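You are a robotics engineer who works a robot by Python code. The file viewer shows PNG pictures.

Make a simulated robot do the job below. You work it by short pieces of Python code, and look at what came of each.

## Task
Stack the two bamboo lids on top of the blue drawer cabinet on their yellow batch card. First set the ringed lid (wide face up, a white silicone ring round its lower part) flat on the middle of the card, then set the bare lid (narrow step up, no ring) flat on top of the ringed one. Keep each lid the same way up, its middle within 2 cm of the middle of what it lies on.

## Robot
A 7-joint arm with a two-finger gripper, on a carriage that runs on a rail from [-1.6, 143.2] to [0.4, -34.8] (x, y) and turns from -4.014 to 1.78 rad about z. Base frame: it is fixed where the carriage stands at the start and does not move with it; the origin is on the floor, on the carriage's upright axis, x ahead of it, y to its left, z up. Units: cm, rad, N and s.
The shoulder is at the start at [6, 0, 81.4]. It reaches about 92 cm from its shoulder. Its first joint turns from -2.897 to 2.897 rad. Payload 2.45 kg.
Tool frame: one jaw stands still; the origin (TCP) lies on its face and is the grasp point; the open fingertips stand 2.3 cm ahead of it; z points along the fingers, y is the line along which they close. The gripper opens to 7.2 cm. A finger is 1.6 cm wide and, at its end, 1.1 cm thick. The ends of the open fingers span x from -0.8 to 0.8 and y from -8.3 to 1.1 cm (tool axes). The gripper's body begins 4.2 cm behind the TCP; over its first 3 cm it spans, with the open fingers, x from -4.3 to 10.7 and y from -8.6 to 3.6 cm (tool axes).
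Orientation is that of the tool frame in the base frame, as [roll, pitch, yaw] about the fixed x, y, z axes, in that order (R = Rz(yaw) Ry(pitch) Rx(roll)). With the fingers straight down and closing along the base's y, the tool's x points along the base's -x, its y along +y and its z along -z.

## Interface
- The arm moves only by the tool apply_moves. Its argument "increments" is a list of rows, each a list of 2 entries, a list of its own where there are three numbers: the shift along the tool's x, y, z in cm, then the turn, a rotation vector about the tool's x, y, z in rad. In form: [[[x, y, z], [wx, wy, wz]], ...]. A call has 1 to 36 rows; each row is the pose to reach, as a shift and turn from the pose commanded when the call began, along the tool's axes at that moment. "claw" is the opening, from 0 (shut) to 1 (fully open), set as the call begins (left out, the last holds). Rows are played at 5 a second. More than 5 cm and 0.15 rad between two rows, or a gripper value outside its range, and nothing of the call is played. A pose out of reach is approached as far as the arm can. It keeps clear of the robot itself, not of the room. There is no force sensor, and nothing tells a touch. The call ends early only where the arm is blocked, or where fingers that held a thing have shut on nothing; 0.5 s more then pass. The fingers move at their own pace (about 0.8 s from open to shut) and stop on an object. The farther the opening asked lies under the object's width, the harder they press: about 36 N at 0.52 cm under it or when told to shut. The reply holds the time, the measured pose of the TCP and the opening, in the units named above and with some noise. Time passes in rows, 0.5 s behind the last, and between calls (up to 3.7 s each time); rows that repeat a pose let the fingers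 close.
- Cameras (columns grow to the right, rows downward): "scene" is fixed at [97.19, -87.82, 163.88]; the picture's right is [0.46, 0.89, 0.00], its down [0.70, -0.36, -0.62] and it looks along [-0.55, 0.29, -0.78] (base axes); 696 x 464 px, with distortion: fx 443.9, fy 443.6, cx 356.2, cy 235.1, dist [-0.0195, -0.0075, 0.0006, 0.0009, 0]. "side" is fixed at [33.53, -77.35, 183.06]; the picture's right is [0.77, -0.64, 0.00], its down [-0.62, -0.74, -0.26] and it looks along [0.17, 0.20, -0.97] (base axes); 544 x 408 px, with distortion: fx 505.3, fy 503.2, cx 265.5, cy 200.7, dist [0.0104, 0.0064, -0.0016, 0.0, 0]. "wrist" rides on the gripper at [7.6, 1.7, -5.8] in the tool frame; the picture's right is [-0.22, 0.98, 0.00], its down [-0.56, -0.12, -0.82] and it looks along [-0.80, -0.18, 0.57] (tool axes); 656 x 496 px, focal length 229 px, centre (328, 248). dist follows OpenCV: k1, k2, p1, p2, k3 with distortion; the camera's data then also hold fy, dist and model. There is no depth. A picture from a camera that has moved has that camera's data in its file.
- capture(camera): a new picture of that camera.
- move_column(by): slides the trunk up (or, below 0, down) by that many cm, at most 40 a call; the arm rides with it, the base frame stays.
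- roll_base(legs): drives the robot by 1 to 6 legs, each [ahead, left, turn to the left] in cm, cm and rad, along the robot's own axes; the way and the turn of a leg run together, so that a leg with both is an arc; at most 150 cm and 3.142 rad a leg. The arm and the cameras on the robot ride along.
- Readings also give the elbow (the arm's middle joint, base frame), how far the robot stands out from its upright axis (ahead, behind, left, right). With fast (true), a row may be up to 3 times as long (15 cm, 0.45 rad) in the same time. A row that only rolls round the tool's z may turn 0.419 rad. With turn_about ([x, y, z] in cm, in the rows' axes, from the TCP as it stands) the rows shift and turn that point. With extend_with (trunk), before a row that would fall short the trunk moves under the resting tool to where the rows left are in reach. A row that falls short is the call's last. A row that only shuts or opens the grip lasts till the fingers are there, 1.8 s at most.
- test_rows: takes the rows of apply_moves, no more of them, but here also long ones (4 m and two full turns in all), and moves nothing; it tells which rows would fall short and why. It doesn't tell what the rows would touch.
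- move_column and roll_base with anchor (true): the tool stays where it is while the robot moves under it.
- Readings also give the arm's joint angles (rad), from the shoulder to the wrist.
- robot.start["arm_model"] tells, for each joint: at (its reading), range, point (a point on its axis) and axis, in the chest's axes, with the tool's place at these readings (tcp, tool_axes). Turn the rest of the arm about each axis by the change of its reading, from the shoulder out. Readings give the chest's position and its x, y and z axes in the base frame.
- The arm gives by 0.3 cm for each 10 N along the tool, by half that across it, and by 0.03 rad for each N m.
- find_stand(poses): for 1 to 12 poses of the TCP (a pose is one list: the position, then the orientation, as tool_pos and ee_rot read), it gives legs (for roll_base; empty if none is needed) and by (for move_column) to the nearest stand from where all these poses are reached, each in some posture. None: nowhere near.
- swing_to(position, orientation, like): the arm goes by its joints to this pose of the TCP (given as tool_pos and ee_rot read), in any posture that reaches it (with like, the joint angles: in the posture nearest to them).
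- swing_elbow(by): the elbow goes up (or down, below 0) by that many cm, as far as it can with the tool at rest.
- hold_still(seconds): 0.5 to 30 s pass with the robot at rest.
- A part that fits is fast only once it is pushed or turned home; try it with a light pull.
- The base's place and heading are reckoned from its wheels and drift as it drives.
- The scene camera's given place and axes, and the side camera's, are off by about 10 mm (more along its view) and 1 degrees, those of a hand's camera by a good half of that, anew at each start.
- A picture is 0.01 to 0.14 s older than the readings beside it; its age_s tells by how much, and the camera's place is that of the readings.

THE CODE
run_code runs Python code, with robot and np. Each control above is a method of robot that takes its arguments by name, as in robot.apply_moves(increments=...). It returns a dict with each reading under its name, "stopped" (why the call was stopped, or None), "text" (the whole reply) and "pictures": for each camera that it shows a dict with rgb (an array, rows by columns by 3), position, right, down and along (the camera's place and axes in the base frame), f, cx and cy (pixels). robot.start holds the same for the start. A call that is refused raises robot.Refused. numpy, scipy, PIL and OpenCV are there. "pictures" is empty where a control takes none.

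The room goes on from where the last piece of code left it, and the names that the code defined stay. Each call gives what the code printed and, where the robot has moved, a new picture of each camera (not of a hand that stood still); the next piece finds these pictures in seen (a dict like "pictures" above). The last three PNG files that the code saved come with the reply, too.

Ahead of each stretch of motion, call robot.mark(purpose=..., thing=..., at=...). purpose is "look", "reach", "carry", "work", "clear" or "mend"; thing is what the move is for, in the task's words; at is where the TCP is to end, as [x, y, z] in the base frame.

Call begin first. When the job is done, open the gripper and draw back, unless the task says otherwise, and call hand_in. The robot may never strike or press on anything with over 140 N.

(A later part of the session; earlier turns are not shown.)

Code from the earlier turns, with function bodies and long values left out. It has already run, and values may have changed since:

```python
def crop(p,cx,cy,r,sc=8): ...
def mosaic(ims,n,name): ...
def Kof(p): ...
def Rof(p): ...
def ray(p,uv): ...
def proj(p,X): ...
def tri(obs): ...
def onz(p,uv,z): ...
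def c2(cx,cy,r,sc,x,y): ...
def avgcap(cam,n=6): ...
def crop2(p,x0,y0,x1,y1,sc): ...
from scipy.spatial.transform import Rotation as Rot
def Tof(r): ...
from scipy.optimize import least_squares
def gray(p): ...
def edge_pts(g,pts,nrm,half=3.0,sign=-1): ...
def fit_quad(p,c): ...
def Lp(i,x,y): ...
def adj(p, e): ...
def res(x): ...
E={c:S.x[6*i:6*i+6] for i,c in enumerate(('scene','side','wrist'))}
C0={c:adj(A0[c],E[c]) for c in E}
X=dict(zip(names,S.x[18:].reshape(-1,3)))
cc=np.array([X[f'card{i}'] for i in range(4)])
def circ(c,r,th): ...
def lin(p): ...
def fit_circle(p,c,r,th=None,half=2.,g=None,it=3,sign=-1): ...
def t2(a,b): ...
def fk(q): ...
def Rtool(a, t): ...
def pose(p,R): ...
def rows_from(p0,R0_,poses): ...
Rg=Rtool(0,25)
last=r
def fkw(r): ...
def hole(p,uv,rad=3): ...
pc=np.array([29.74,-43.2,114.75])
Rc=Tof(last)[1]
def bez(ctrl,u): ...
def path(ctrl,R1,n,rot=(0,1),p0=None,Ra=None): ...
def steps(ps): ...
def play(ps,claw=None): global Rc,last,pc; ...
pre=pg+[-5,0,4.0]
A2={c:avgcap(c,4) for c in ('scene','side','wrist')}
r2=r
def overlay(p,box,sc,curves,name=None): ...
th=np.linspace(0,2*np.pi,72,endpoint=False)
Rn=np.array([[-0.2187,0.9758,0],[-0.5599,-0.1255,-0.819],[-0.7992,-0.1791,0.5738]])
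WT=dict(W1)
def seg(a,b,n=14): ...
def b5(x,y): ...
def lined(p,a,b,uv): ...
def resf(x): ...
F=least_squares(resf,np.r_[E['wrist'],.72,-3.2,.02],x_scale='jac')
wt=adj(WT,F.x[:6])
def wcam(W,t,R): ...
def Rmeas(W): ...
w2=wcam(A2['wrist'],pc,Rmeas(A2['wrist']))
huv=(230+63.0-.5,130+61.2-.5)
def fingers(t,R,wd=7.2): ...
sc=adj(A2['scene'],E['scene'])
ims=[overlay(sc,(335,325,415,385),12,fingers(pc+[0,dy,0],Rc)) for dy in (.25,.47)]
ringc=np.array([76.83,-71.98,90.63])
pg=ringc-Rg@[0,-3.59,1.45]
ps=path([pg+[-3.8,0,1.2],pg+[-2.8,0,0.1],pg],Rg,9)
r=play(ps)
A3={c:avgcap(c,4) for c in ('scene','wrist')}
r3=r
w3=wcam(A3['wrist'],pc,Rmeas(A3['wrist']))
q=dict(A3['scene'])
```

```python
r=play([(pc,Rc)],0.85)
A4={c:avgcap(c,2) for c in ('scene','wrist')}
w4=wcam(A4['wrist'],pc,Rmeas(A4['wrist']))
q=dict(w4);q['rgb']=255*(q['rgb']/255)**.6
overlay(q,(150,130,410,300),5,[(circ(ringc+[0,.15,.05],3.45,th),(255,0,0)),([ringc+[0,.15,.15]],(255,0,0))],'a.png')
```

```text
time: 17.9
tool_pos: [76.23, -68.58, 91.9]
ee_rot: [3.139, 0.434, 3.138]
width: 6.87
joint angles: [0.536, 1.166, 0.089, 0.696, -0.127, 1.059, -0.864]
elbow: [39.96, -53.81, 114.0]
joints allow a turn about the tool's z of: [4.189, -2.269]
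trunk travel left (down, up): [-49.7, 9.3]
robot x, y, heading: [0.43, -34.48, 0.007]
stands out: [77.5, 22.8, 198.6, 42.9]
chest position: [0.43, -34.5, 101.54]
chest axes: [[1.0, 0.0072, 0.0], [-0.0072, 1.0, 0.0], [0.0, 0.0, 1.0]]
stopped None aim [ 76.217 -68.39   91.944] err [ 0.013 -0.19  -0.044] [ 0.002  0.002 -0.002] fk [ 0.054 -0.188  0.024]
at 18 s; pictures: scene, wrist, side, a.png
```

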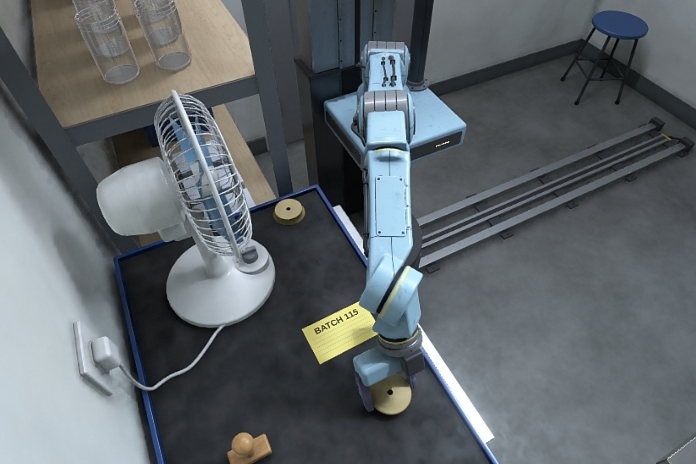

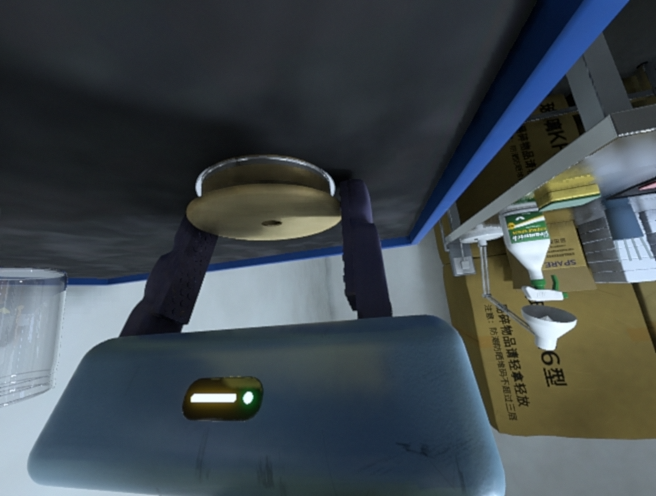

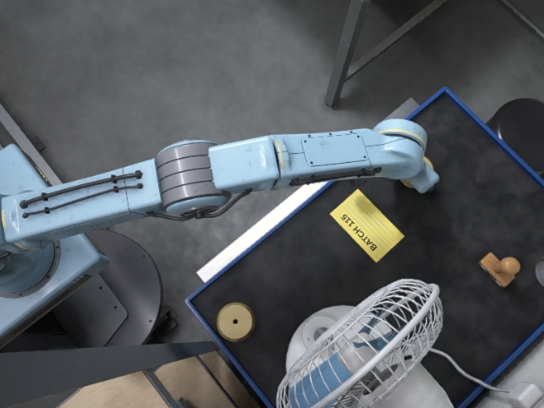

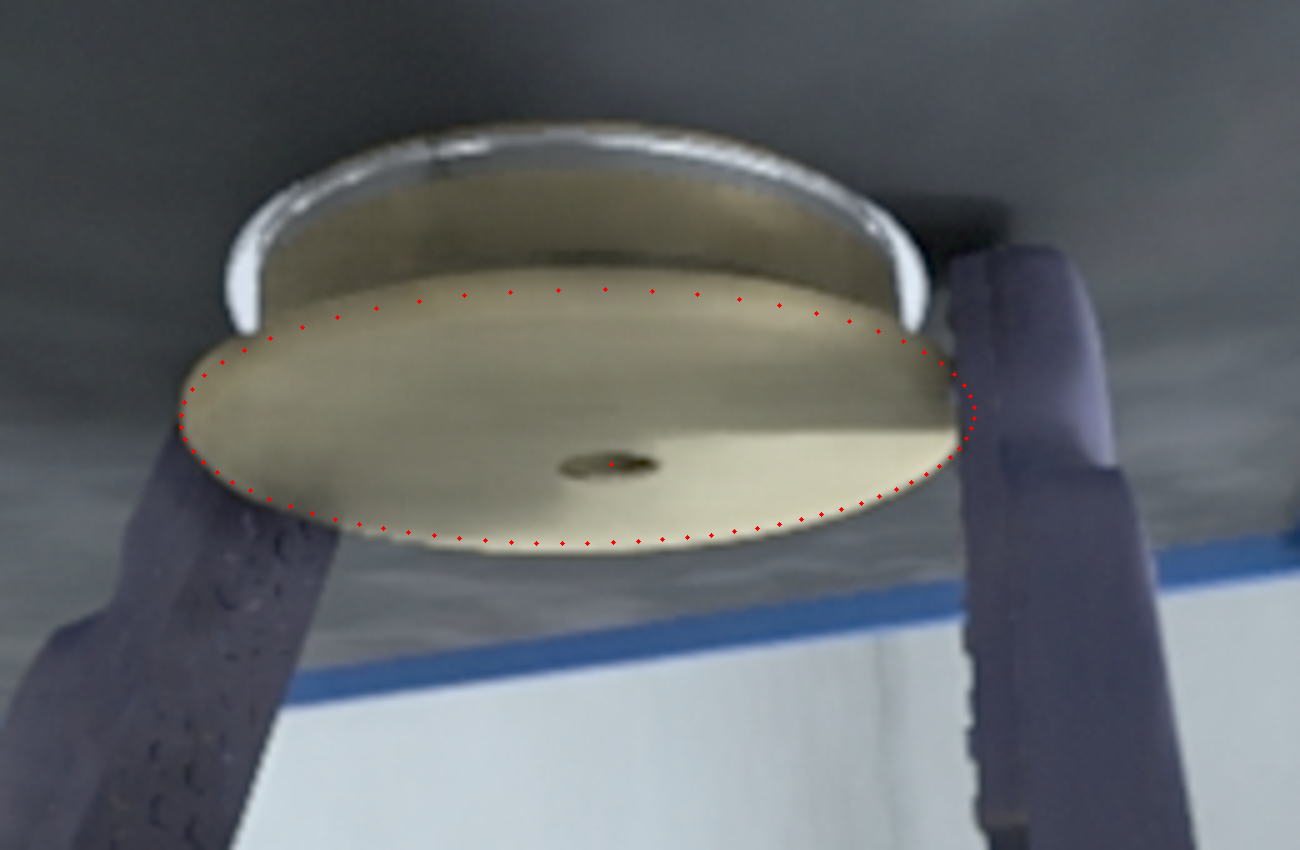

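```python
cardc=np.array([62.63,-73.85])
pp=pc+[cardc[0]-76.83,cardc[1]+71.84,0.0]
robot.mark(purpose='carry',thing='ringed lid',at=pp.round(1).tolist())
ps=path([pc+[0,0,3.5],pc+[-3,0,4.5],pp+[2,0,4.5],pp+[0,0,4.5],pp+[0,0,3],pp],Rg,13)
print(np.array([p-pp for p,_ in ps]))
r=play(ps)
A5={c:avgcap(c,2) for c in ('scene','side','wrist')}
w5=wcam(A5['wrist'],pc,Rmeas(A5['wrist']))
q=dict(w5);q['rgb']=255*(q['rgb']/255)**.8
overlay(q,(150,130,410,300),5,[(circ([*cardc,90.68],3.45,th),(255,0,0)),([[*cardc,90.78]],(255,0,0))],'a.png')
mosaic([crop2(A5['scene'],290,270,400,380,7),crop2(A5['side'],310,170,420,280,7)],2,'b.png')
```

```text
[[14.189  2.01   0.321]
 [14.004  2.001  1.194]
 [13.219  1.93   2.291]
 [11.731  1.747  3.137]
 [ 9.836  1.477  3.677]
 [ 7.737  1.155  3.993]
 [ 5.569  0.812  4.124]
 [ 3.45   0.478  4.054]
 [ 1.528  0.189  3.655]
 [ 0.27   0.024  2.551]
 [ 0.018  0.001  1.217]
 [ 0.     0.     0.322]
 [ 0.     0.     0.   ]]
time: 20.9
tool_pos: [62.07, -70.29, 91.96]
ee_rot: [3.139, 0.434, 3.138]
width: 6.87
joint angles: [0.773, 0.838, 0.211, 1.431, 0.035, 0.632, -0.96]
elbow: [30.41, -56.53, 125.79]
joints allow a turn about the tool's z of: [4.887, -2.618]
trunk travel left (down, up): [-49.7, 9.3]
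robot x, y, heading: [0.43, -34.48, 0.007]
stands out: [63.3, 22.8, 198.6, 44.6]
chest position: [0.43, -34.51, 101.54]
chest axes: [[1.0, 0.0072, -0.0001], [-0.0072, 1.0, 0.0001], [0.0001, -0.0001, 1.0]]
stopped None aim [ 62.017 -70.4    91.944] err [0.053 0.11  0.016] [ 0.002  0.002 -0.002] fk [0.045 0.076 0.088]
at 21 s; pictures: scene, wrist, side, a.png, b.png
```

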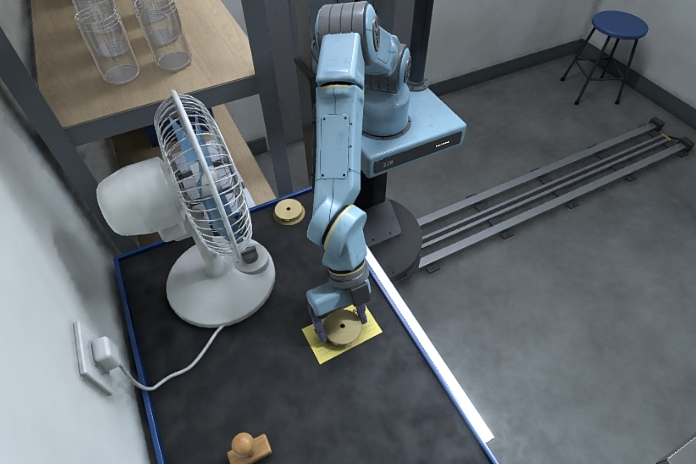

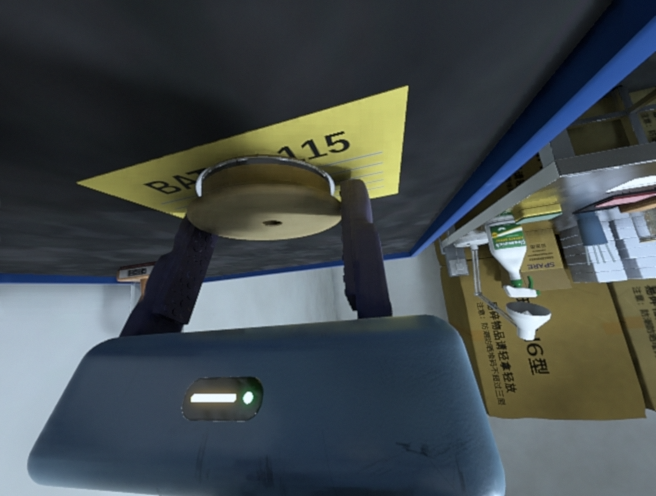

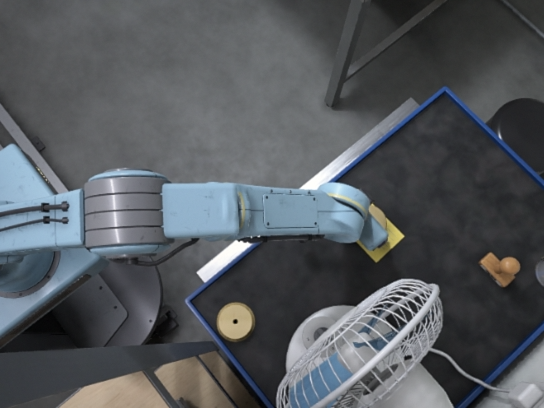

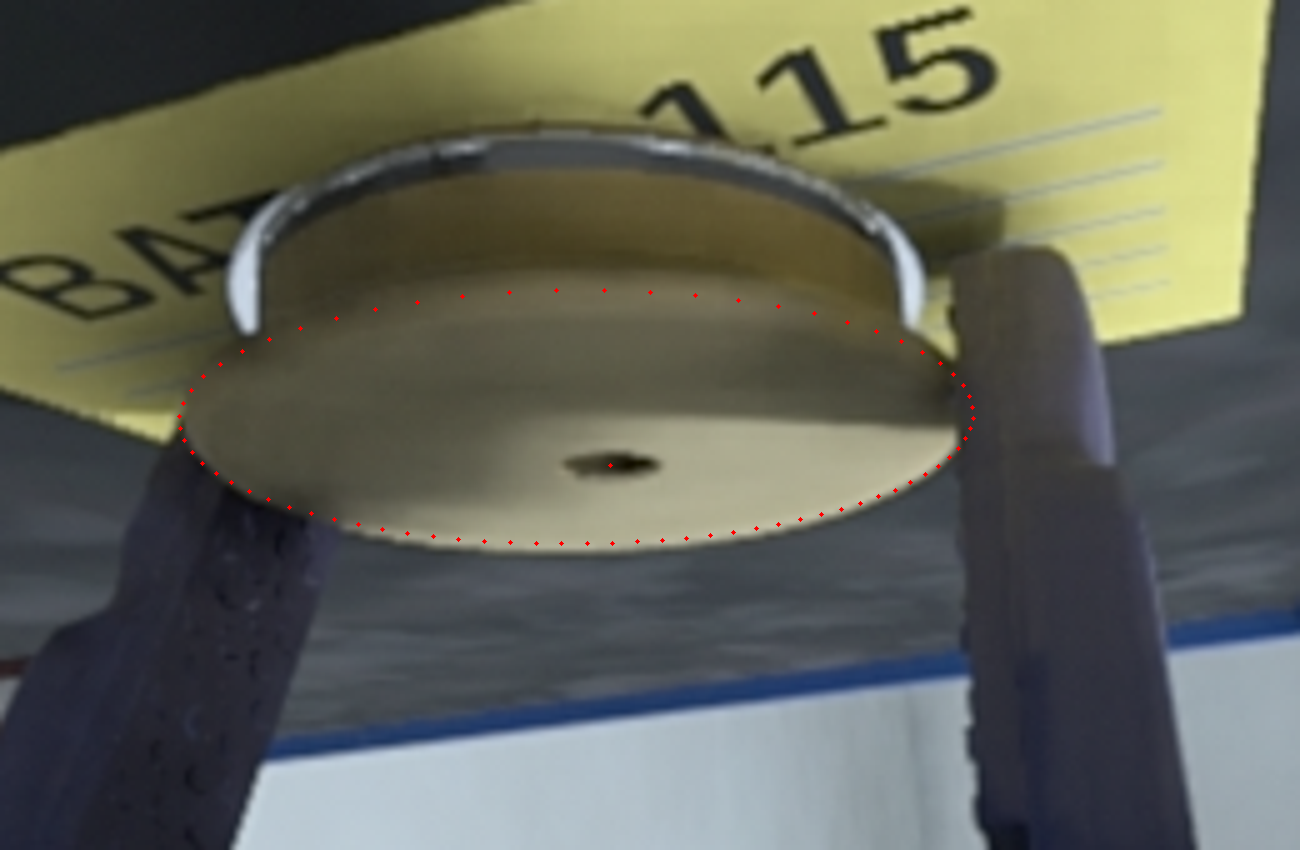

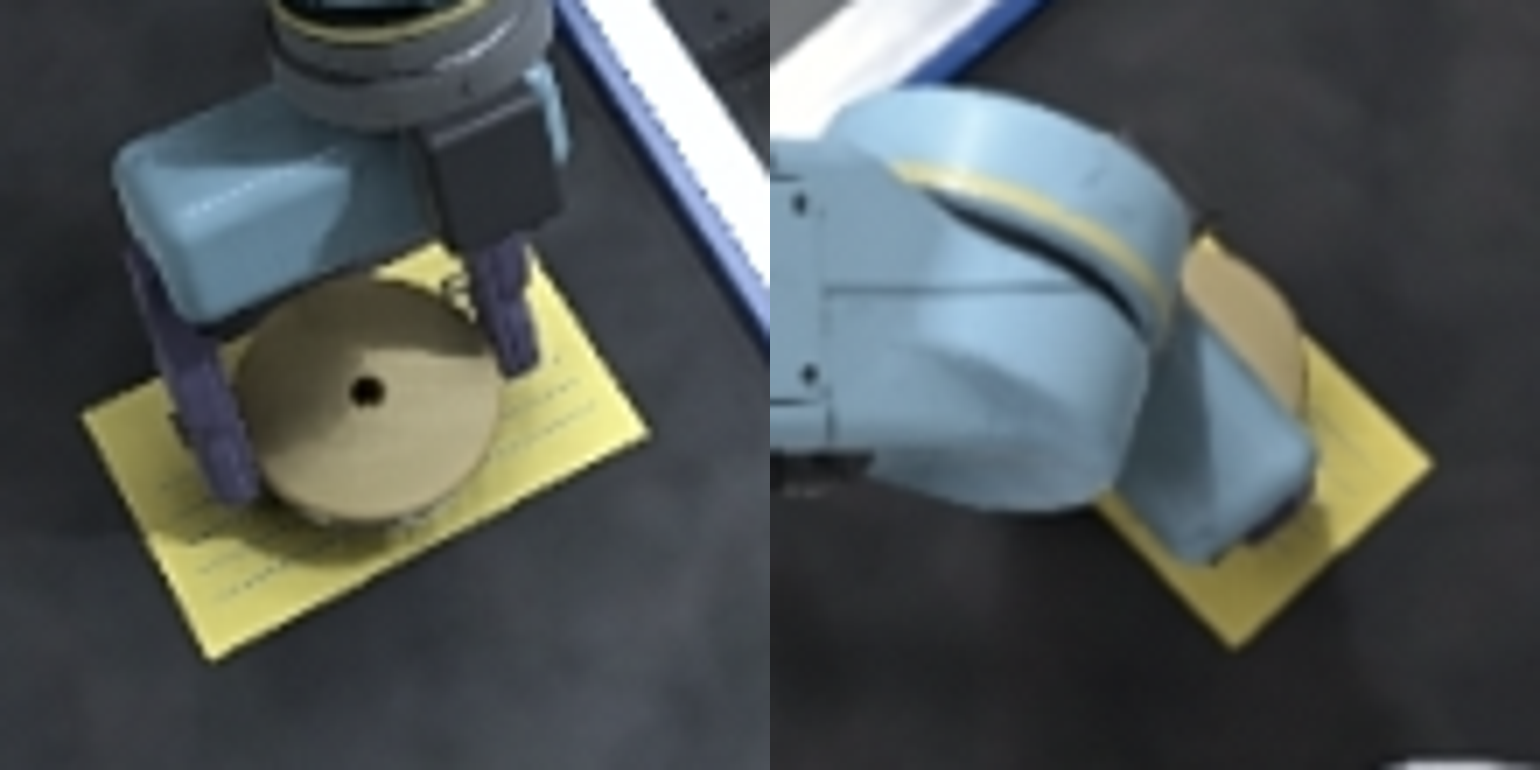

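```python
for z in (88.9,89.0,89.1,89.2):
    a,b,d=[onz(w5,u,z) for u in ((408.3,85.3),(398,192.7),(75.5,182.7))]
    print(z,np.linalg.norm(a-b),np.linalg.norm(a-d),(b+d)/2)
s5=adj(A5['scene'],E['scene']);print(onz(s5,hole(s5,(342,325.5),5),90.87),cc.mean(0))
# lid profile from the held lid
cv=[(circ([*cardc,z],rr,th),col) for z,rr,col in ((89.08,2.95,(255,0,0)),(89.45,3.2,(0,255,0)),(90.55,3.45,(0,200,255)))]
q=dict(w5);q['rgb']=255*(q['rgb']/255)**.7
i1=overlay(q,(170,140,360,250),7,cv)
q=dict(C0['wrist']);bx=X['bare']
i2=overlay(q,(85,85,175,160),12,[(circ([32.02,-71.85,z],rr,th),col) for z,rr,col in ((89.25,3.45,(255,0,0)),(89.45,3.0,(0,255,0)),(90.87,2.98,(0,100,255)))])
mosaic([i1,i2],1,'a.png')
```

```text
88.9 7.6491221478920215 12.987093155592964 [ 62.884 -74.141  88.9  ]
89.0 7.504324501214643 12.741247882141819 [ 62.695 -74.051  89.   ]
89.1 7.35952685453727 12.495402608690686 [ 62.507 -73.961  89.1  ]
89.2 7.214729207859876 12.249557335239498 [ 62.318 -73.871  89.2  ]
[ 62.38  -73.466  90.87 ] [ 62.526 -73.438  89.172]
at 21 s; pictures: a.png
```

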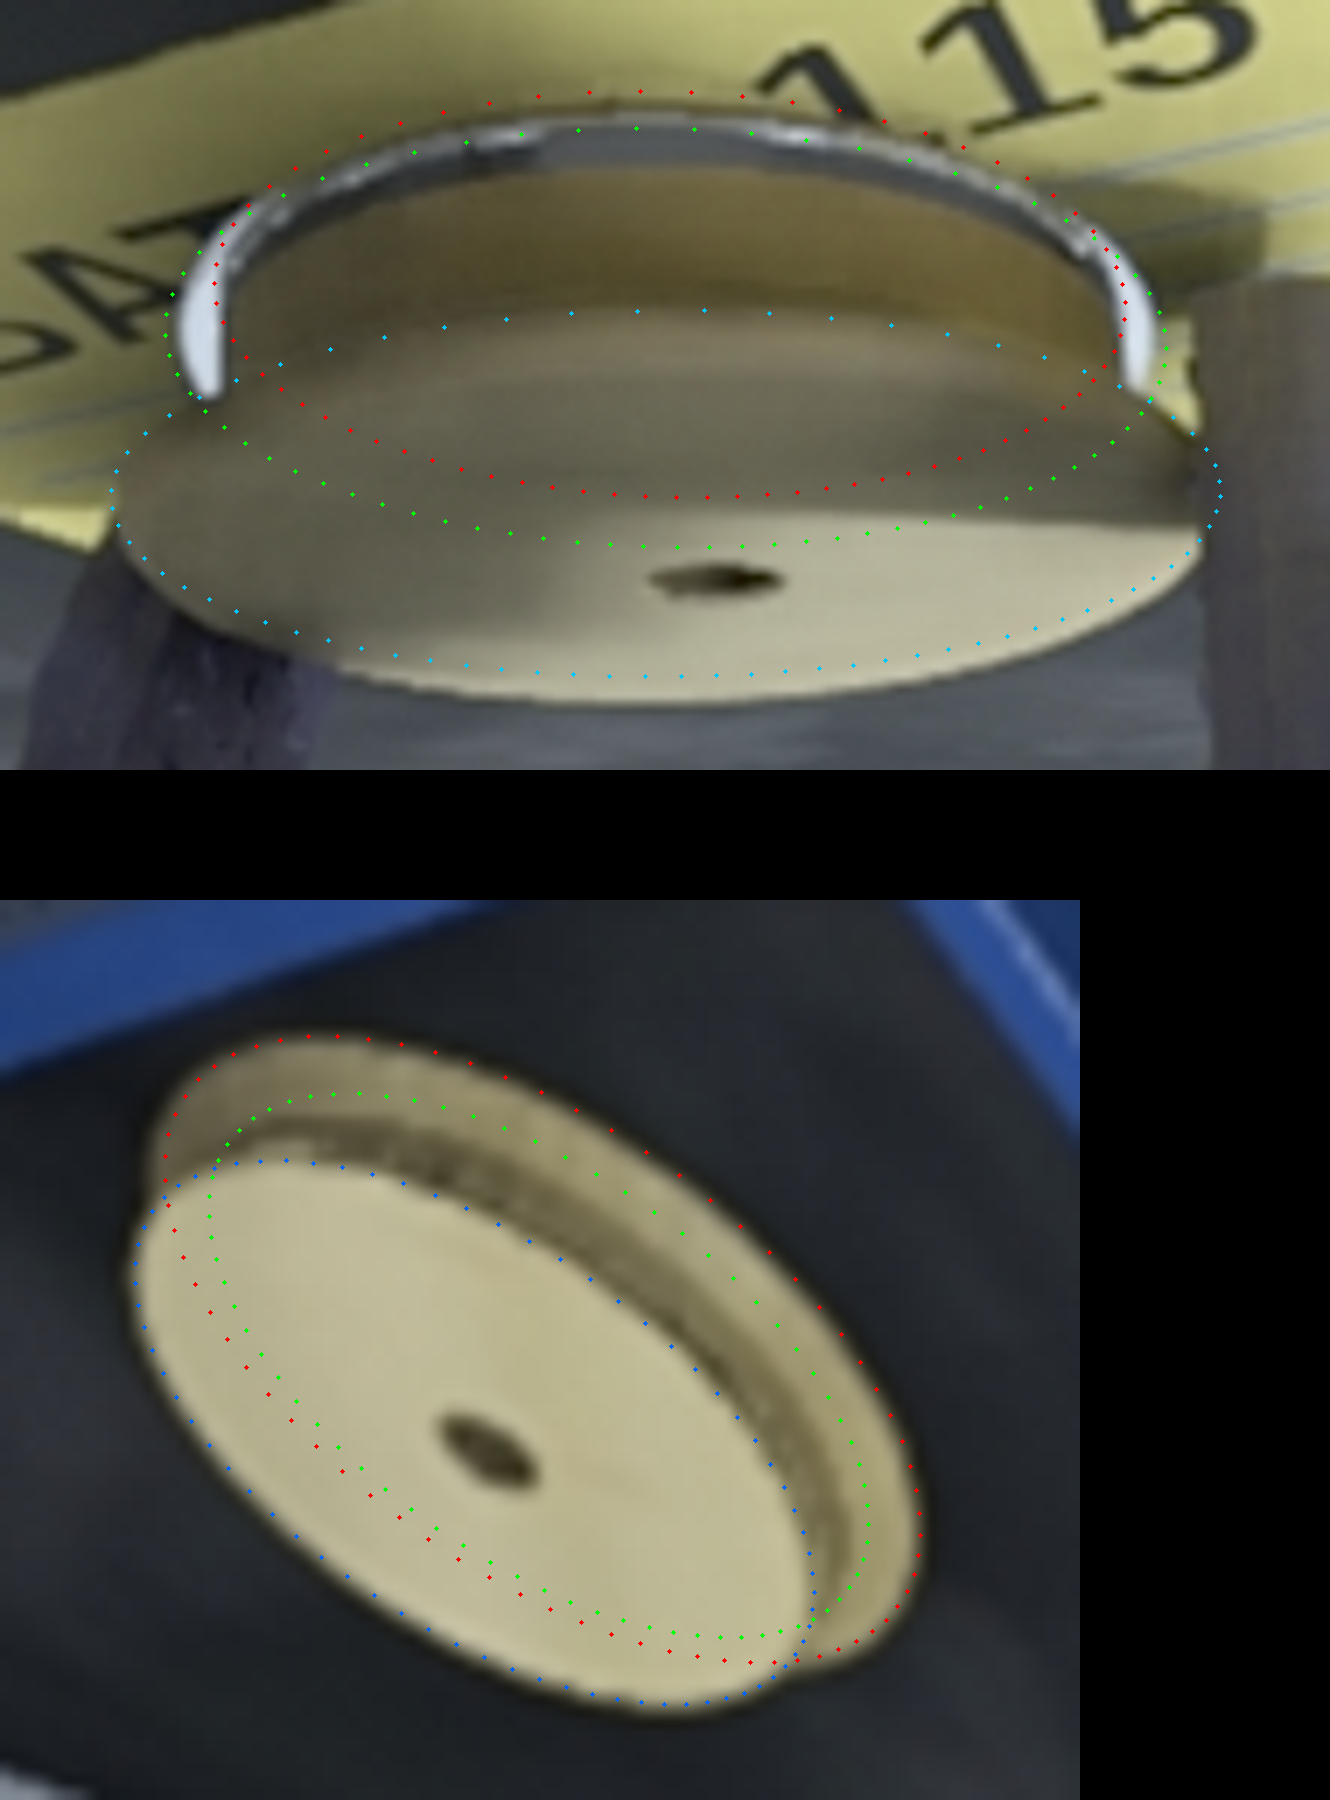

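```python
def edge_line(p,a,b,sign,half=3,n=40):
    a=np.array(a,float);b=np.array(b,float);d=(b-a)/np.linalg.norm(b-a);nn=np.array([d[1],-d[0]])
    e=edge_pts(gray(p),np.linspace(a,b,n),[nn]*n,half,sign);return e
e1=edge_line(C0['side'],(5,353.5),(205,342.5),1);e2=edge_line(C0['scene'],(265,5),(291,180),1)
print(e1[::6],e2[::4])
def arm_pts(r):
    p,R,pts=fk(r['joint angles']);Rc_=np.array(r['chest axes']).T
    return np.array(r['chest position'])+pts@Rc_.T
ap=arm_pts(last);print(ap)
sd5=adj(A5['side'],E['side']);d=ap[5]-ap[3];n=np.array([d[1],-d[0],0]);n/=np.linalg.norm(n)
cv=[(seg(ap[4]+n*k+[0,.3,0],ap[5]+n*k+[0,.3,0],20),col) for k,col in ((0,(255,0,0)),(4,(0,255,0)),(6,(255,255,0)))]+[([ap[3]+n*k+[0,.3,0] for k in (0,4,6)],(255,0,255))]
cv+=[(seg([19.5,-66.9,0],[19.5,-66.9,150],40),(255,128,0))]
overlay(sd5,(0,140,440,408),3,cv,'a.png')
overlay(C0['scene'],(200,0,360,240),5,cv[-1:],'b.png')
```

```text
[[  4.951 352.601  12.735]
 [ 35.709 350.709  12.469]
 [ 66.495 349.317   7.378]
 [ 97.214 346.726  48.491]
 [128.006 345.433  11.215]
 [158.764 343.541  12.585]
 [189.517 341.549  30.339]] [[264.407   5.088   9.194]
 [266.48   23.125   6.724]
 [269.839  40.971   1.24 ]
 [273.692  58.743   1.662]
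 [275.766  76.78    4.272]
 [281.103  94.332   0.149]
 [279.22  112.957   2.136]
 [284.26  130.553   1.003]
 [285.542 148.707   8.614]
 [288.604 166.597  15.948]]
[[  6.428 -34.465  84.699]
 [  6.43  -34.467 101.539]
 [ 12.955 -40.737 109.686]
 [ 30.544 -56.54  125.905]
 [ 39.354 -62.182 122.327]
 [ 54.459 -70.359 108.523]
 [ 57.395 -70.35  102.169]]
at 21 s; pictures: a.png, b.png
```

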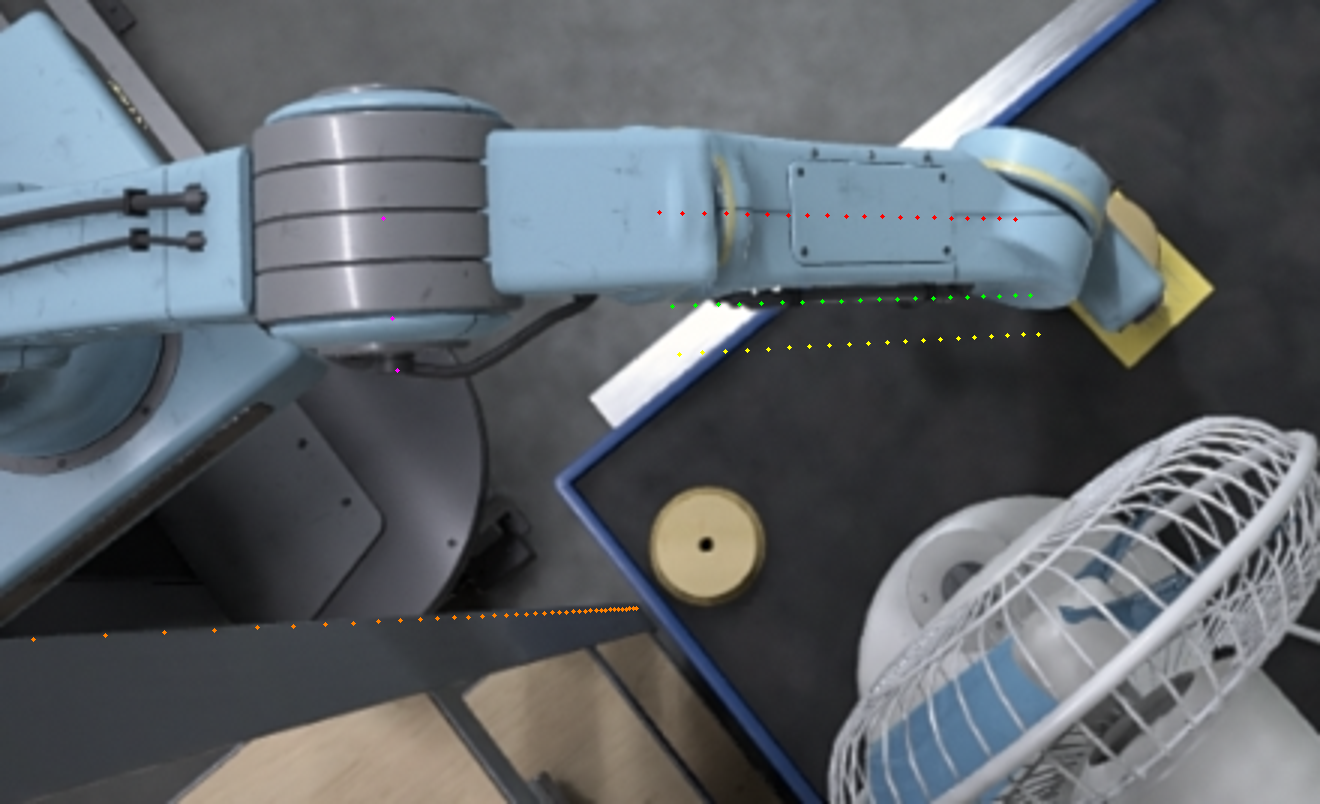

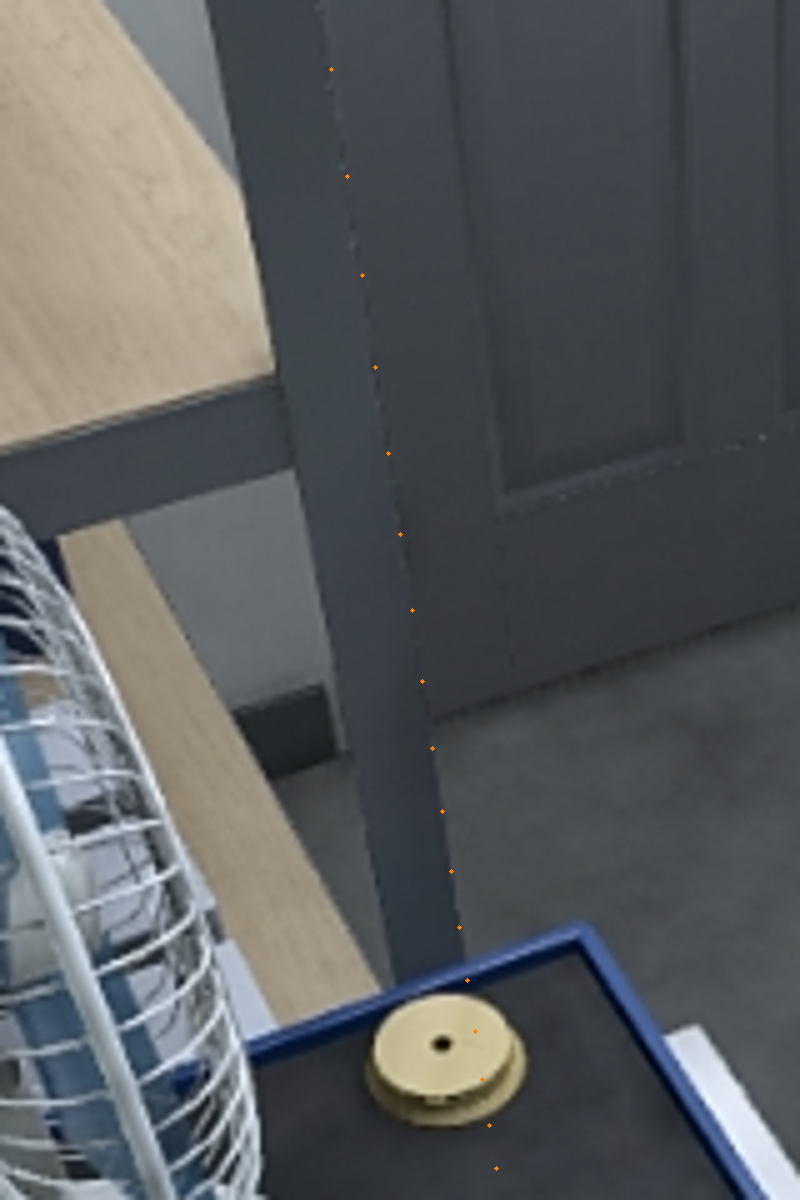

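```python
CH=np.array(last['chest position']);RCH=np.array(last['chest axes']).T
def fkW(q):
    p,R,pts=fk(q);return CH+RCH@p,RCH@R,CH+pts@RCH.T
def ik_path(q,poses,Wt=np.ones(7)):
    q=np.array(q,float);out=[]
    for p,R in poses:
        for it in range(6):
            p0,Ra,_=fkW(q);e=np.r_[(p-p0)/100,Rot.from_matrix(R@Ra.T).as_rotvec()]
            J=np.zeros((6,7))
            for i in range(7):
                dq=q.copy();dq[i]+=1e-5;p1,R1,_=fkW(dq);J[:,i]=np.r_[(p1-p0)/100,Rot.from_matrix(R1@Ra.T).as_rotvec()]/1e-5
            q=q+(.5 if it<3 else 1)*Wt*(np.linalg.pinv(J*Wt)@e)
        out.append(q.copy())
    return out
print(ik_path(r3['joint angles'],ps)[-1],last['joint angles'])
q1=[0.565,-0.257,0.154,2.215,-0.356,1.398,-0.831]
print(ik_path(q1,path([pre+[-14,4,11],pre],Rg,18,p0=np.array([29.74,-43.2,114.75]),Ra=Rtool(0,0)))[-1],r2['joint angles'])
post=np.array([19.6,-67.1])
def segd(a,b,x):
    u=np.clip((x-a)@(b-a)/((b-a)@(b-a)),0,1);return np.linalg.norm(a+u*(b-a)-x)
barec=np.array([32.1,-72.1,90.3])
for a,t in ((20,0),(30,0),(40,0),(30,15),(15,-10)):
    Rb=Rtool(a,t);pb=barec-Rb@[0,-3.3,1.6]
    pq=path([pc+[-4,0,1],pc+[-6,2,8],pb+[8,3,9],pb+[0,0,6],pb],Rb,20,rot=(.1,.8))
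    q=ik_path(last['joint angles'],pq)[-1];pts=fkW(q)[2]
    print(a,t,pb,q,'elbow',pts[3],'d',np.linalg.norm(pts[3,:2]-post).round(1),segd(pts[4,:2],pts[5,:2],post).round(1),'cam',(pb+Rb@[10.7,0,-5])[:2])
```

```text
[ 0.777  0.838  0.214  1.435  0.039  0.622 -0.966] [0.773, 0.838, 0.211, 1.431, 0.035, 0.632, -0.96]
[ 0.607  0.943  0.15   1.065 -0.095  0.891 -0.851] [0.595, 0.944, 0.124, 1.054, -0.075, 0.908, -0.866]
20 0 [ 33.229 -68.999  91.9  ] [ 0.862  0.505 -0.072  2.066 -0.107  0.665 -0.794] elbow [ 21.306 -51.973 135.223] d 15.2 10.2 cam [ 23.174 -65.339]
30 0 [ 33.75  -69.242  91.9  ] [ 0.818  0.515 -0.121  2.048 -0.067  0.678 -0.657] elbow [ 22.137 -51.679 134.997] d 15.6 10.8 cam [ 24.484 -63.892]
40 0 [ 34.221 -69.572  91.9  ] [ 0.778  0.527 -0.169  2.029 -0.028  0.693 -0.523] elbow [ 22.959 -51.418 134.733] d 16.0 11.4 cam [ 26.025 -62.694]
30 15 [ 33.391 -69.035  91.845] [ 1.021  0.453  0.075  2.21   0.231  0.291 -0.786] elbow [ 17.879 -52.315 136.363] d 14.9 7.8 cam [ 23.32 -63.22]
15 -10 [ 33.222 -68.984  91.876] [ 0.787  0.554 -0.119  1.98  -0.288  0.878 -0.81 ] elbow [ 23.601 -52.072 134.059] d 15.6 12.2 cam [ 23.883 -66.482]
at 21 s; pictures: none, as the robot has not moved
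```

```python
r=play([(pc+[0,0,-.13],Rc)])
pcl=pc+[-4.5,.4,3.0]
robot.mark(purpose='clear',thing='ringed lid',at=pcl.round(1).tolist())
ps=[(pc+d,Rc) for d in ([0,0,0],[0,.08,0],[0,.15,0],[-.35,.15,.05],[-1.2,.15,.35],[-2.4,.16,1.1],[-3.6,.25,2.1],[-4.5,.4,3.0])]
r=play(ps,1.0)
A6={c:avgcap(c,3) for c in ('scene','wrist')}
w6=wcam(A6['wrist'],pc,Rmeas(A6['wrist']))
overlay(w6,(100,50,420,270),4,[(circ([*cardc,90.55],3.45,th),(255,0,0)),([[*cardc,90.65]],(255,0,0))],'a.png')
s6=adj(A6['scene'],E['scene']);print(onz(s6,hole(s6,(342,325.5),5),90.87),cc.mean(0))
```

```text
time: 21.2
tool_pos: [62.07, -70.29, 91.92]
ee_rot: [3.139, 0.434, 3.138]
width: 6.87
joint angles: [0.773, 0.838, 0.209, 1.431, 0.035, 0.63, -0.96]
elbow: [30.41, -56.53, 125.79]
joints allow a turn about the tool's z of: [4.887, -2.793]
trunk travel left (down, up): [-49.7, 9.3]
robot x, y, heading: [0.43, -34.48, 0.007]
stands out: [63.3, 22.8, 198.6, 44.6]
chest position: [0.42, -34.5, 101.54]
chest axes: [[1.0, 0.0072, 0.0001], [-0.0072, 1.0, 0.0], [-0.0001, 0.0, 1.0]]
stopped None aim [ 62.017 -70.4    91.814] err [0.053 0.11  0.106] [ 0.002  0.002 -0.002] fk [-0.004 -0.025  0.222]
time: 23.3
tool_pos: [57.24, -70.1, 94.84]
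ee_rot: [3.139, 0.434, 3.136]
width: 7.2
joint angles: [0.859, 0.719, 0.251, 1.587, 0.056, 0.606, -1.005]
elbow: [26.22, -55.9, 129.44]
joints allow a turn about the tool's z of: [5.061, -2.793]
trunk travel left (down, up): [-49.7, 9.3]
robot x, y, heading: [0.43, -34.48, 0.007]
stands out: [58.6, 22.8, 198.6, 44.7]
chest position: [0.44, -34.51, 101.54]
chest axes: [[1.0, 0.0072, -0.0002], [-0.0072, 1.0, 0.0001], [0.0002, 0.0, 1.0]]
stopped None aim [ 57.517 -70.     94.814] err [-0.277 -0.1    0.026] [ 0.002  0.002 -0.004] fk [-0.227 -0.191  0.091]
[ 62.539 -73.389  90.87 ] [ 62.526 -73.438  89.172]
at 23 s; pictures: scene, wrist, side, a.png
```

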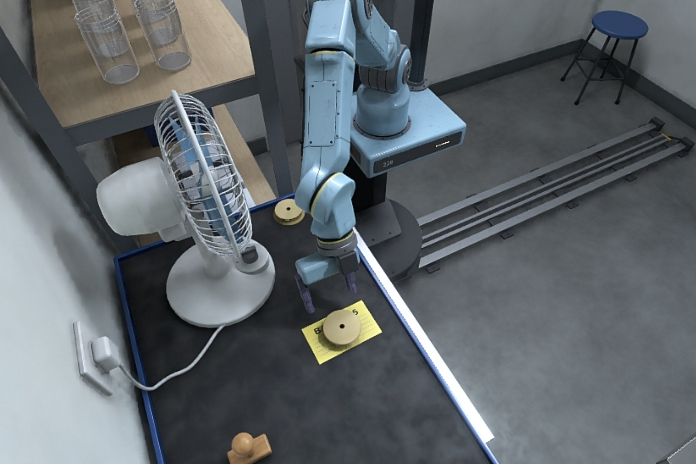

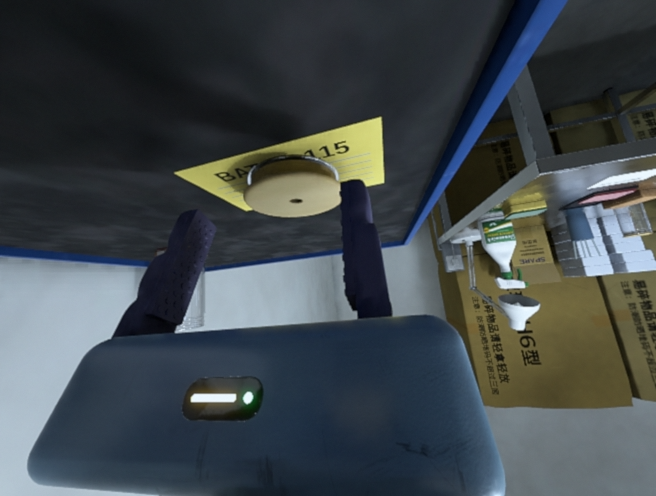

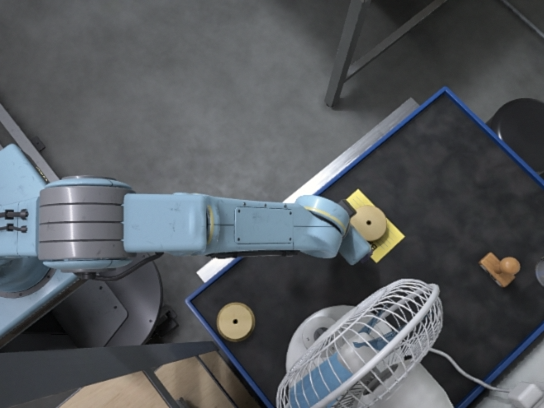

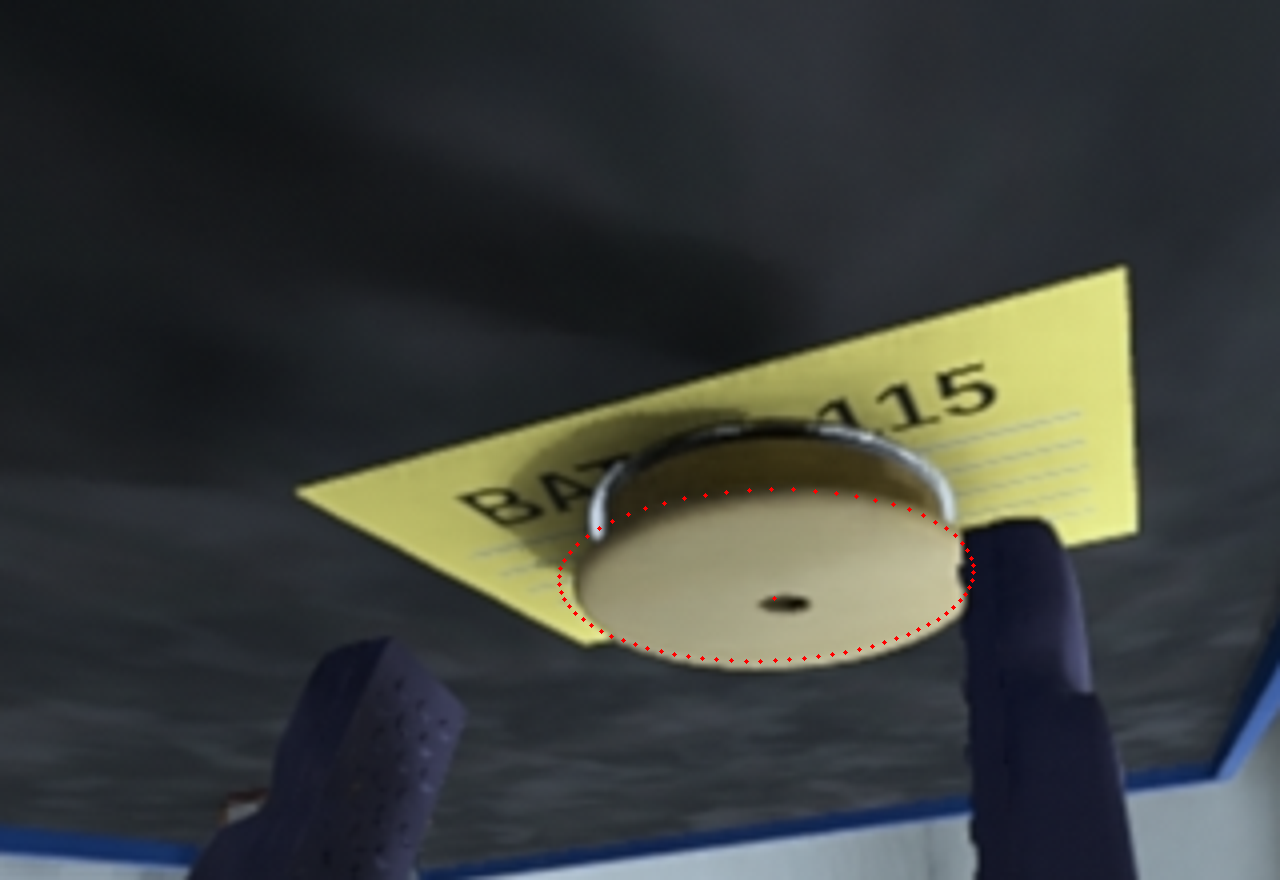

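```python
Rb=Rtool(30,0);barec=np.array([32.1,-72.05,90.7])
pb=barec-Rb@[0,-3.35,1.3]
robot.mark(purpose='reach',thing='bare lid',at=pb.round(1).tolist())
preb=pb+[0.6,0.2,3.5]
ps=path([pc+[-5,2,3.5],preb+[6,1.5,4.5],preb],Rb,13,rot=(0,.85))
print(steps(ps));qs=ik_path(last['joint angles'],ps)
print('j6',[round(q[5],2) for q in qs])
print('cam-post',[round(float(min(np.linalg.norm((p+R@[10.7,y,-7])[:2]-post) for y in(-1,1,3.6))),1) for p,R in ps])
t_=robot.test_rows(increments=rows_from(pc,Rc,ps))['text'];print(t_)
if 'every row is in reach' in t_:
    r=play(ps,1.0)
    A7={c:avgcap(c,3) for c in ('scene','wrist')}
    w7=wcam(A7['wrist'],pc,Rmeas(A7['wrist']))
    overlay(w7,(150,60,410,270),5,[(circ(barec,2.975,th),(255,0,0)),([barec],(255,0,0)),(circ(barec-[0,0,1.5],3.45,th),(0,255,0))],'a.png')
```

```text
(np.float64(2.822736758363791), 0.09190204023709844)
j6 [np.float64(0.6), np.float64(0.62), np.float64(0.65), np.float64(0.68), np.float64(0.72), np.float64(0.77), np.float64(0.81), np.float64(0.84), np.float64(0.86), np.float64(0.87), np.float64(0.83), np.float64(0.8), np.float64(0.79)]
cam-post [25.0, 24.1, 22.6, 20.7, 18.4, 16.1, 13.8, 11.8, 10.0, 8.5, 6.9, 6.0, 5.7]
every row is in reach
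time: 26.2
tool_pos: [34.45, -69.09, 95.47]
ee_rot: [-3.141, -0.001, 2.613]
width: 7.2
joint angles: [0.798, 0.452, -0.129, 2.007, -0.122, 0.798, -0.651]
elbow: [20.83, -49.99, 136.43]
joints allow a turn about the tool's z of: [5.76, -3.142]
trunk travel left (down, up): [-49.7, 9.3]
robot x, y, heading: [0.43, -34.48, 0.007]
stands out: [39.9, 22.8, 198.6, 42.7]
chest position: [0.43, -34.51, 101.54]
chest axes: [[1.0, 0.0072, 0.0], [-0.0072, 1.0, 0.0], [0.0, 0.0, 1.0]]
stopped None aim [ 34.375 -68.949  95.5  ] err [ 0.075 -0.141 -0.03 ] [-0.     0.001 -0.005] fk [ 0.044 -0.223  0.118]
at 26 s; pictures: scene, wrist, side, a.png
```

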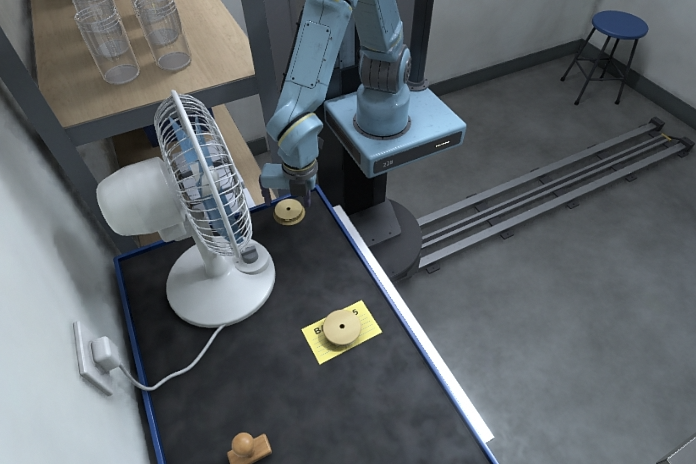

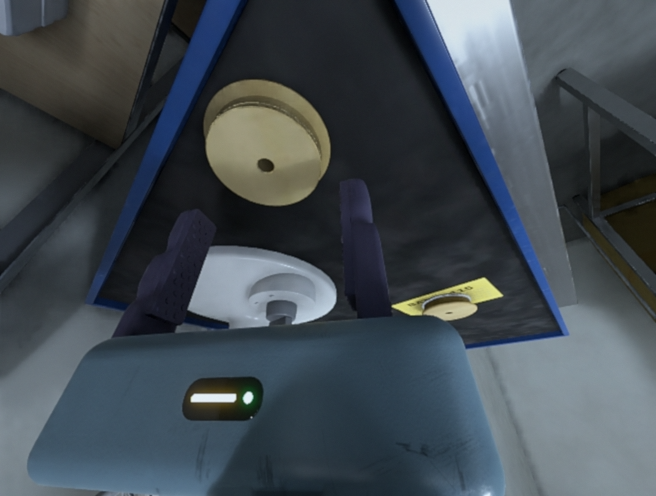

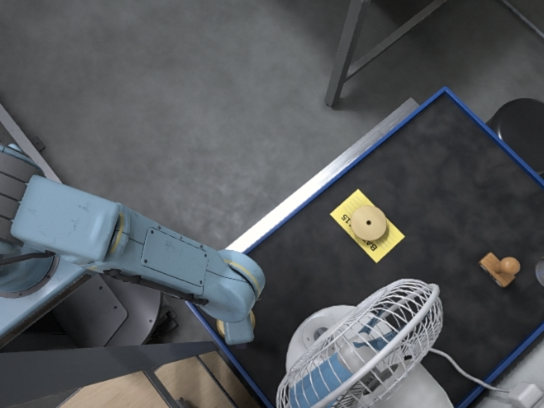

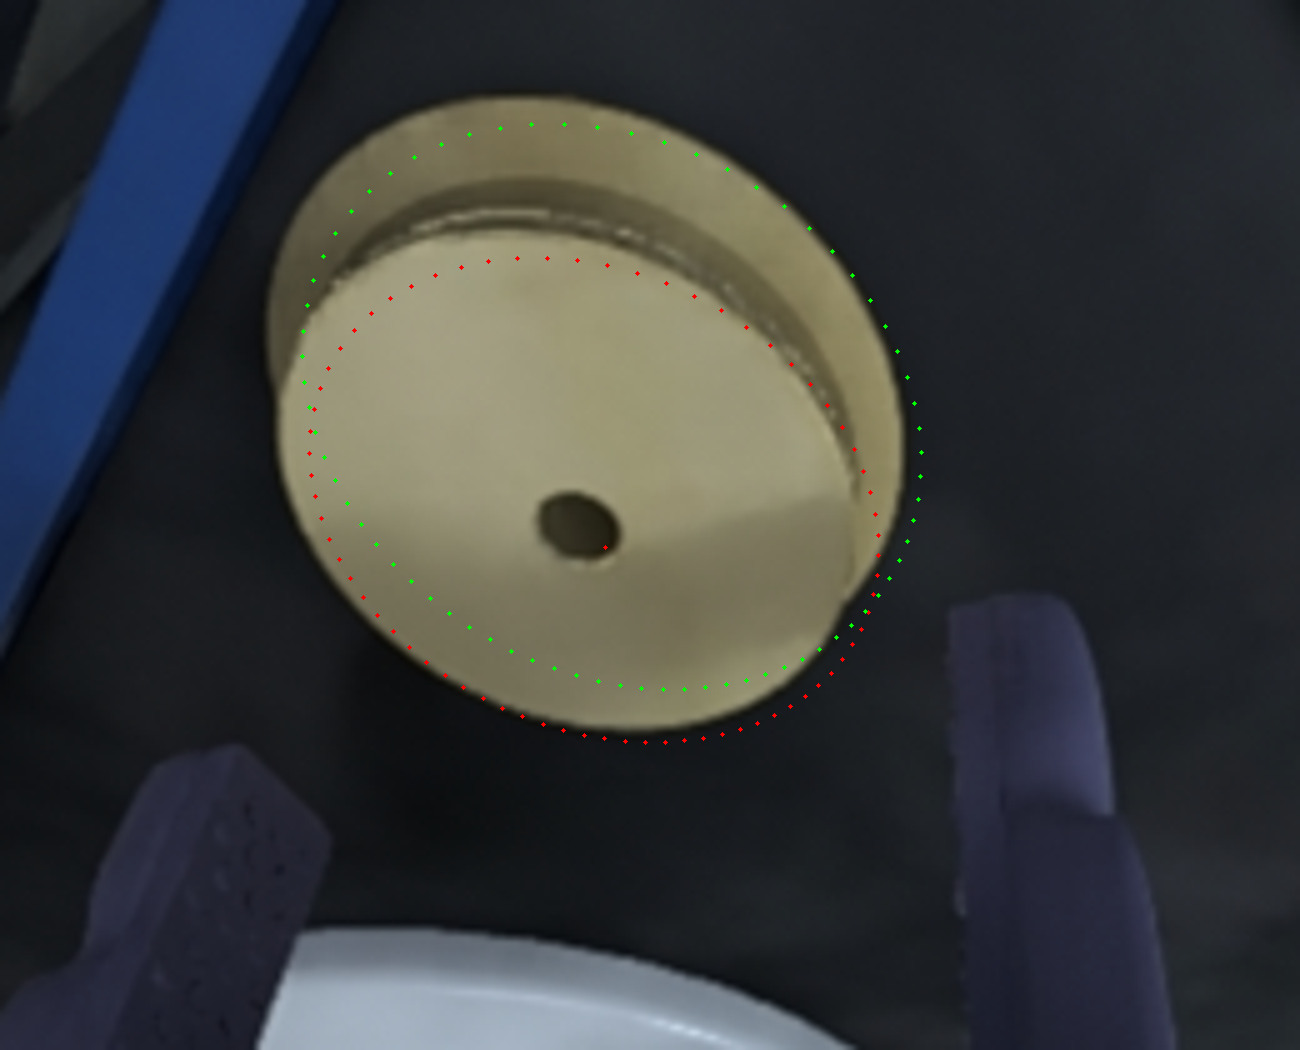

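```python
w7=wcam(A7['wrist'],np.array(last['tool_pos']),Rmeas(A7['wrist']))
huv=hole(w7,(265.4,164.5),13);print(huv)
for z in (90.6,90.7,90.8,90.9):
    h=onz(w7,huv,z)
    o=fit_circle(w7,h-[0,0,.05],2.98,half=1.5)
    o2=fit_circle(w7,h-[0,0,1.5],3.45,th=np.linspace(.3,3.7,50),half=3)
    print(z,h,o[0],round(2*o[1],3),round(o[2],3),o2[0],round(2*o2[1],3),round(o2[2],3))
h=onz(w7,huv,90.7)
for uv in ((150+530/5,60+178/5),):
    for z in (89.3,89.5,89.7,89.9,90.1): print('shoulder',z,np.linalg.norm((onz(w7,uv,z)-h)[:2]))
print('rim',[onz(w7,(150+x/5,60+y/5),89.95) for x,y in ((305,0),(0,620))])
```

```text
[265.447 165.012]
90.6 [ 31.865 -72.237  90.6  ] [ 31.896 -72.291  90.55 ] 6.015 0.023 [ 31.9   -72.294  89.1  ] 7.006 0.023
90.7 [ 31.835 -72.165  90.7  ] [ 31.866 -72.219  90.65 ] 5.959 0.022 [ 31.873 -72.231  89.2  ] 6.95 0.023
90.8 [ 31.804 -72.093  90.8  ] [ 31.837 -72.146  90.75 ] 5.905 0.021 [ 31.847 -72.168  89.3  ] 6.892 0.023
90.9 [ 31.774 -72.021  90.9  ] [ 31.805 -72.075  90.85 ] 5.847 0.022 [ 31.82  -72.104  89.4  ] 6.835 0.023
shoulder 89.3 2.7664574553283723
shoulder 89.5 2.8458900463430346
shoulder 89.7 2.926452761492205
shoulder 89.9 3.0080548000751195
shoulder 90.1 3.0906138388519495
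rim [array([ 27.791, -70.199,  89.95 ]), array([ 27.95 , -79.121,  89.95 ])]
at 26 s; pictures: none, as the robot has not moved
```

```python
barec=np.array([31.83,-72.15,90.76])
pb=barec-Rb@[0,-3.3,1.52]
robot.mark(purpose='reach',thing='bare lid',at=pb.round(1).tolist())
r=play(path([pb+[.05,.1,2.4],pb+[.05,.1,1.2],pb],Rb,6))
A8={c:avgcap(c,2) for c in ('wrist',)}
w8=wcam(A8['wrist'],np.array(last['tool_pos']),Rmeas(A8['wrist']))
overlay(w8,(150,100,410,290),5,[(circ(barec,2.975,th),(255,0,0)),([barec],(255,0,0)),(circ(barec-[0,0,1.5],3.45,th),(0,255,0))],'a.png')
h8=onz(w8,hole(w8,proj(w8,barec)[0],15),90.76);t,R=Tof(last);l8=R.T@(h8-t);print(h8,l8)
if r['stopped'] is None and abs(l8[0])<.3 and -3.7<l8[1]<-2.95 and 1.3<l8[2]<1.7:
    r=play([(pc+Rb@[0,-.12,0],Rb),(pc+Rb@[0,-.2,0],Rb)],0.72)
    A9=avgcap('wrist',2);w9=wcam(A9,np.array(last['tool_pos']),Rmeas(A9));r9=r
    u9=hole(w9,proj(w9,np.array(last['tool_pos'])+Rb@[0,-2.96,l8[2]])[0],15);h9=onz(w9,u9,90.76);t,R=Tof(last);l9=R.T@(h9-t);print(u9,h9,l9)
    overlay(w9,(150,100,410,290),5,[(circ(h9,2.975,th),(255,0,0)),([h9],(255,0,0)),(circ(h9-[0,0,1.5],3.45,th),(0,255,0))],'b.png')
```

```text
time: 27.9
tool_pos: [33.33, -69.17, 92.49]
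ee_rot: [-3.139, -0.001, 2.613]
width: 7.2
joint angles: [0.822, 0.501, -0.12, 2.051, -0.08, 0.691, -0.653]
elbow: [21.9, -51.1, 135.1]
joints allow a turn about the tool's z of: [5.934, -3.142]
trunk travel left (down, up): [-49.7, 9.3]
robot x, y, heading: [0.43, -34.48, 0.007]
stands out: [38.9, 22.8, 198.6, 42.8]
chest position: [0.43, -34.5, 101.54]
chest axes: [[1.0, 0.0072, 0.0], [-0.0072, 1.0, 0.0], [0.0, 0.0, 1.0]]
stopped None aim [ 33.48  -69.292  92.28 ] err [-0.15   0.122  0.21 ] [-0.002  0.002 -0.005] fk [0.002 0.095 0.176]
[ 31.79  -72.241  90.76 ] [-0.221 -3.424  1.739]
at 28 s; pictures: scene, wrist, side, a.png
```

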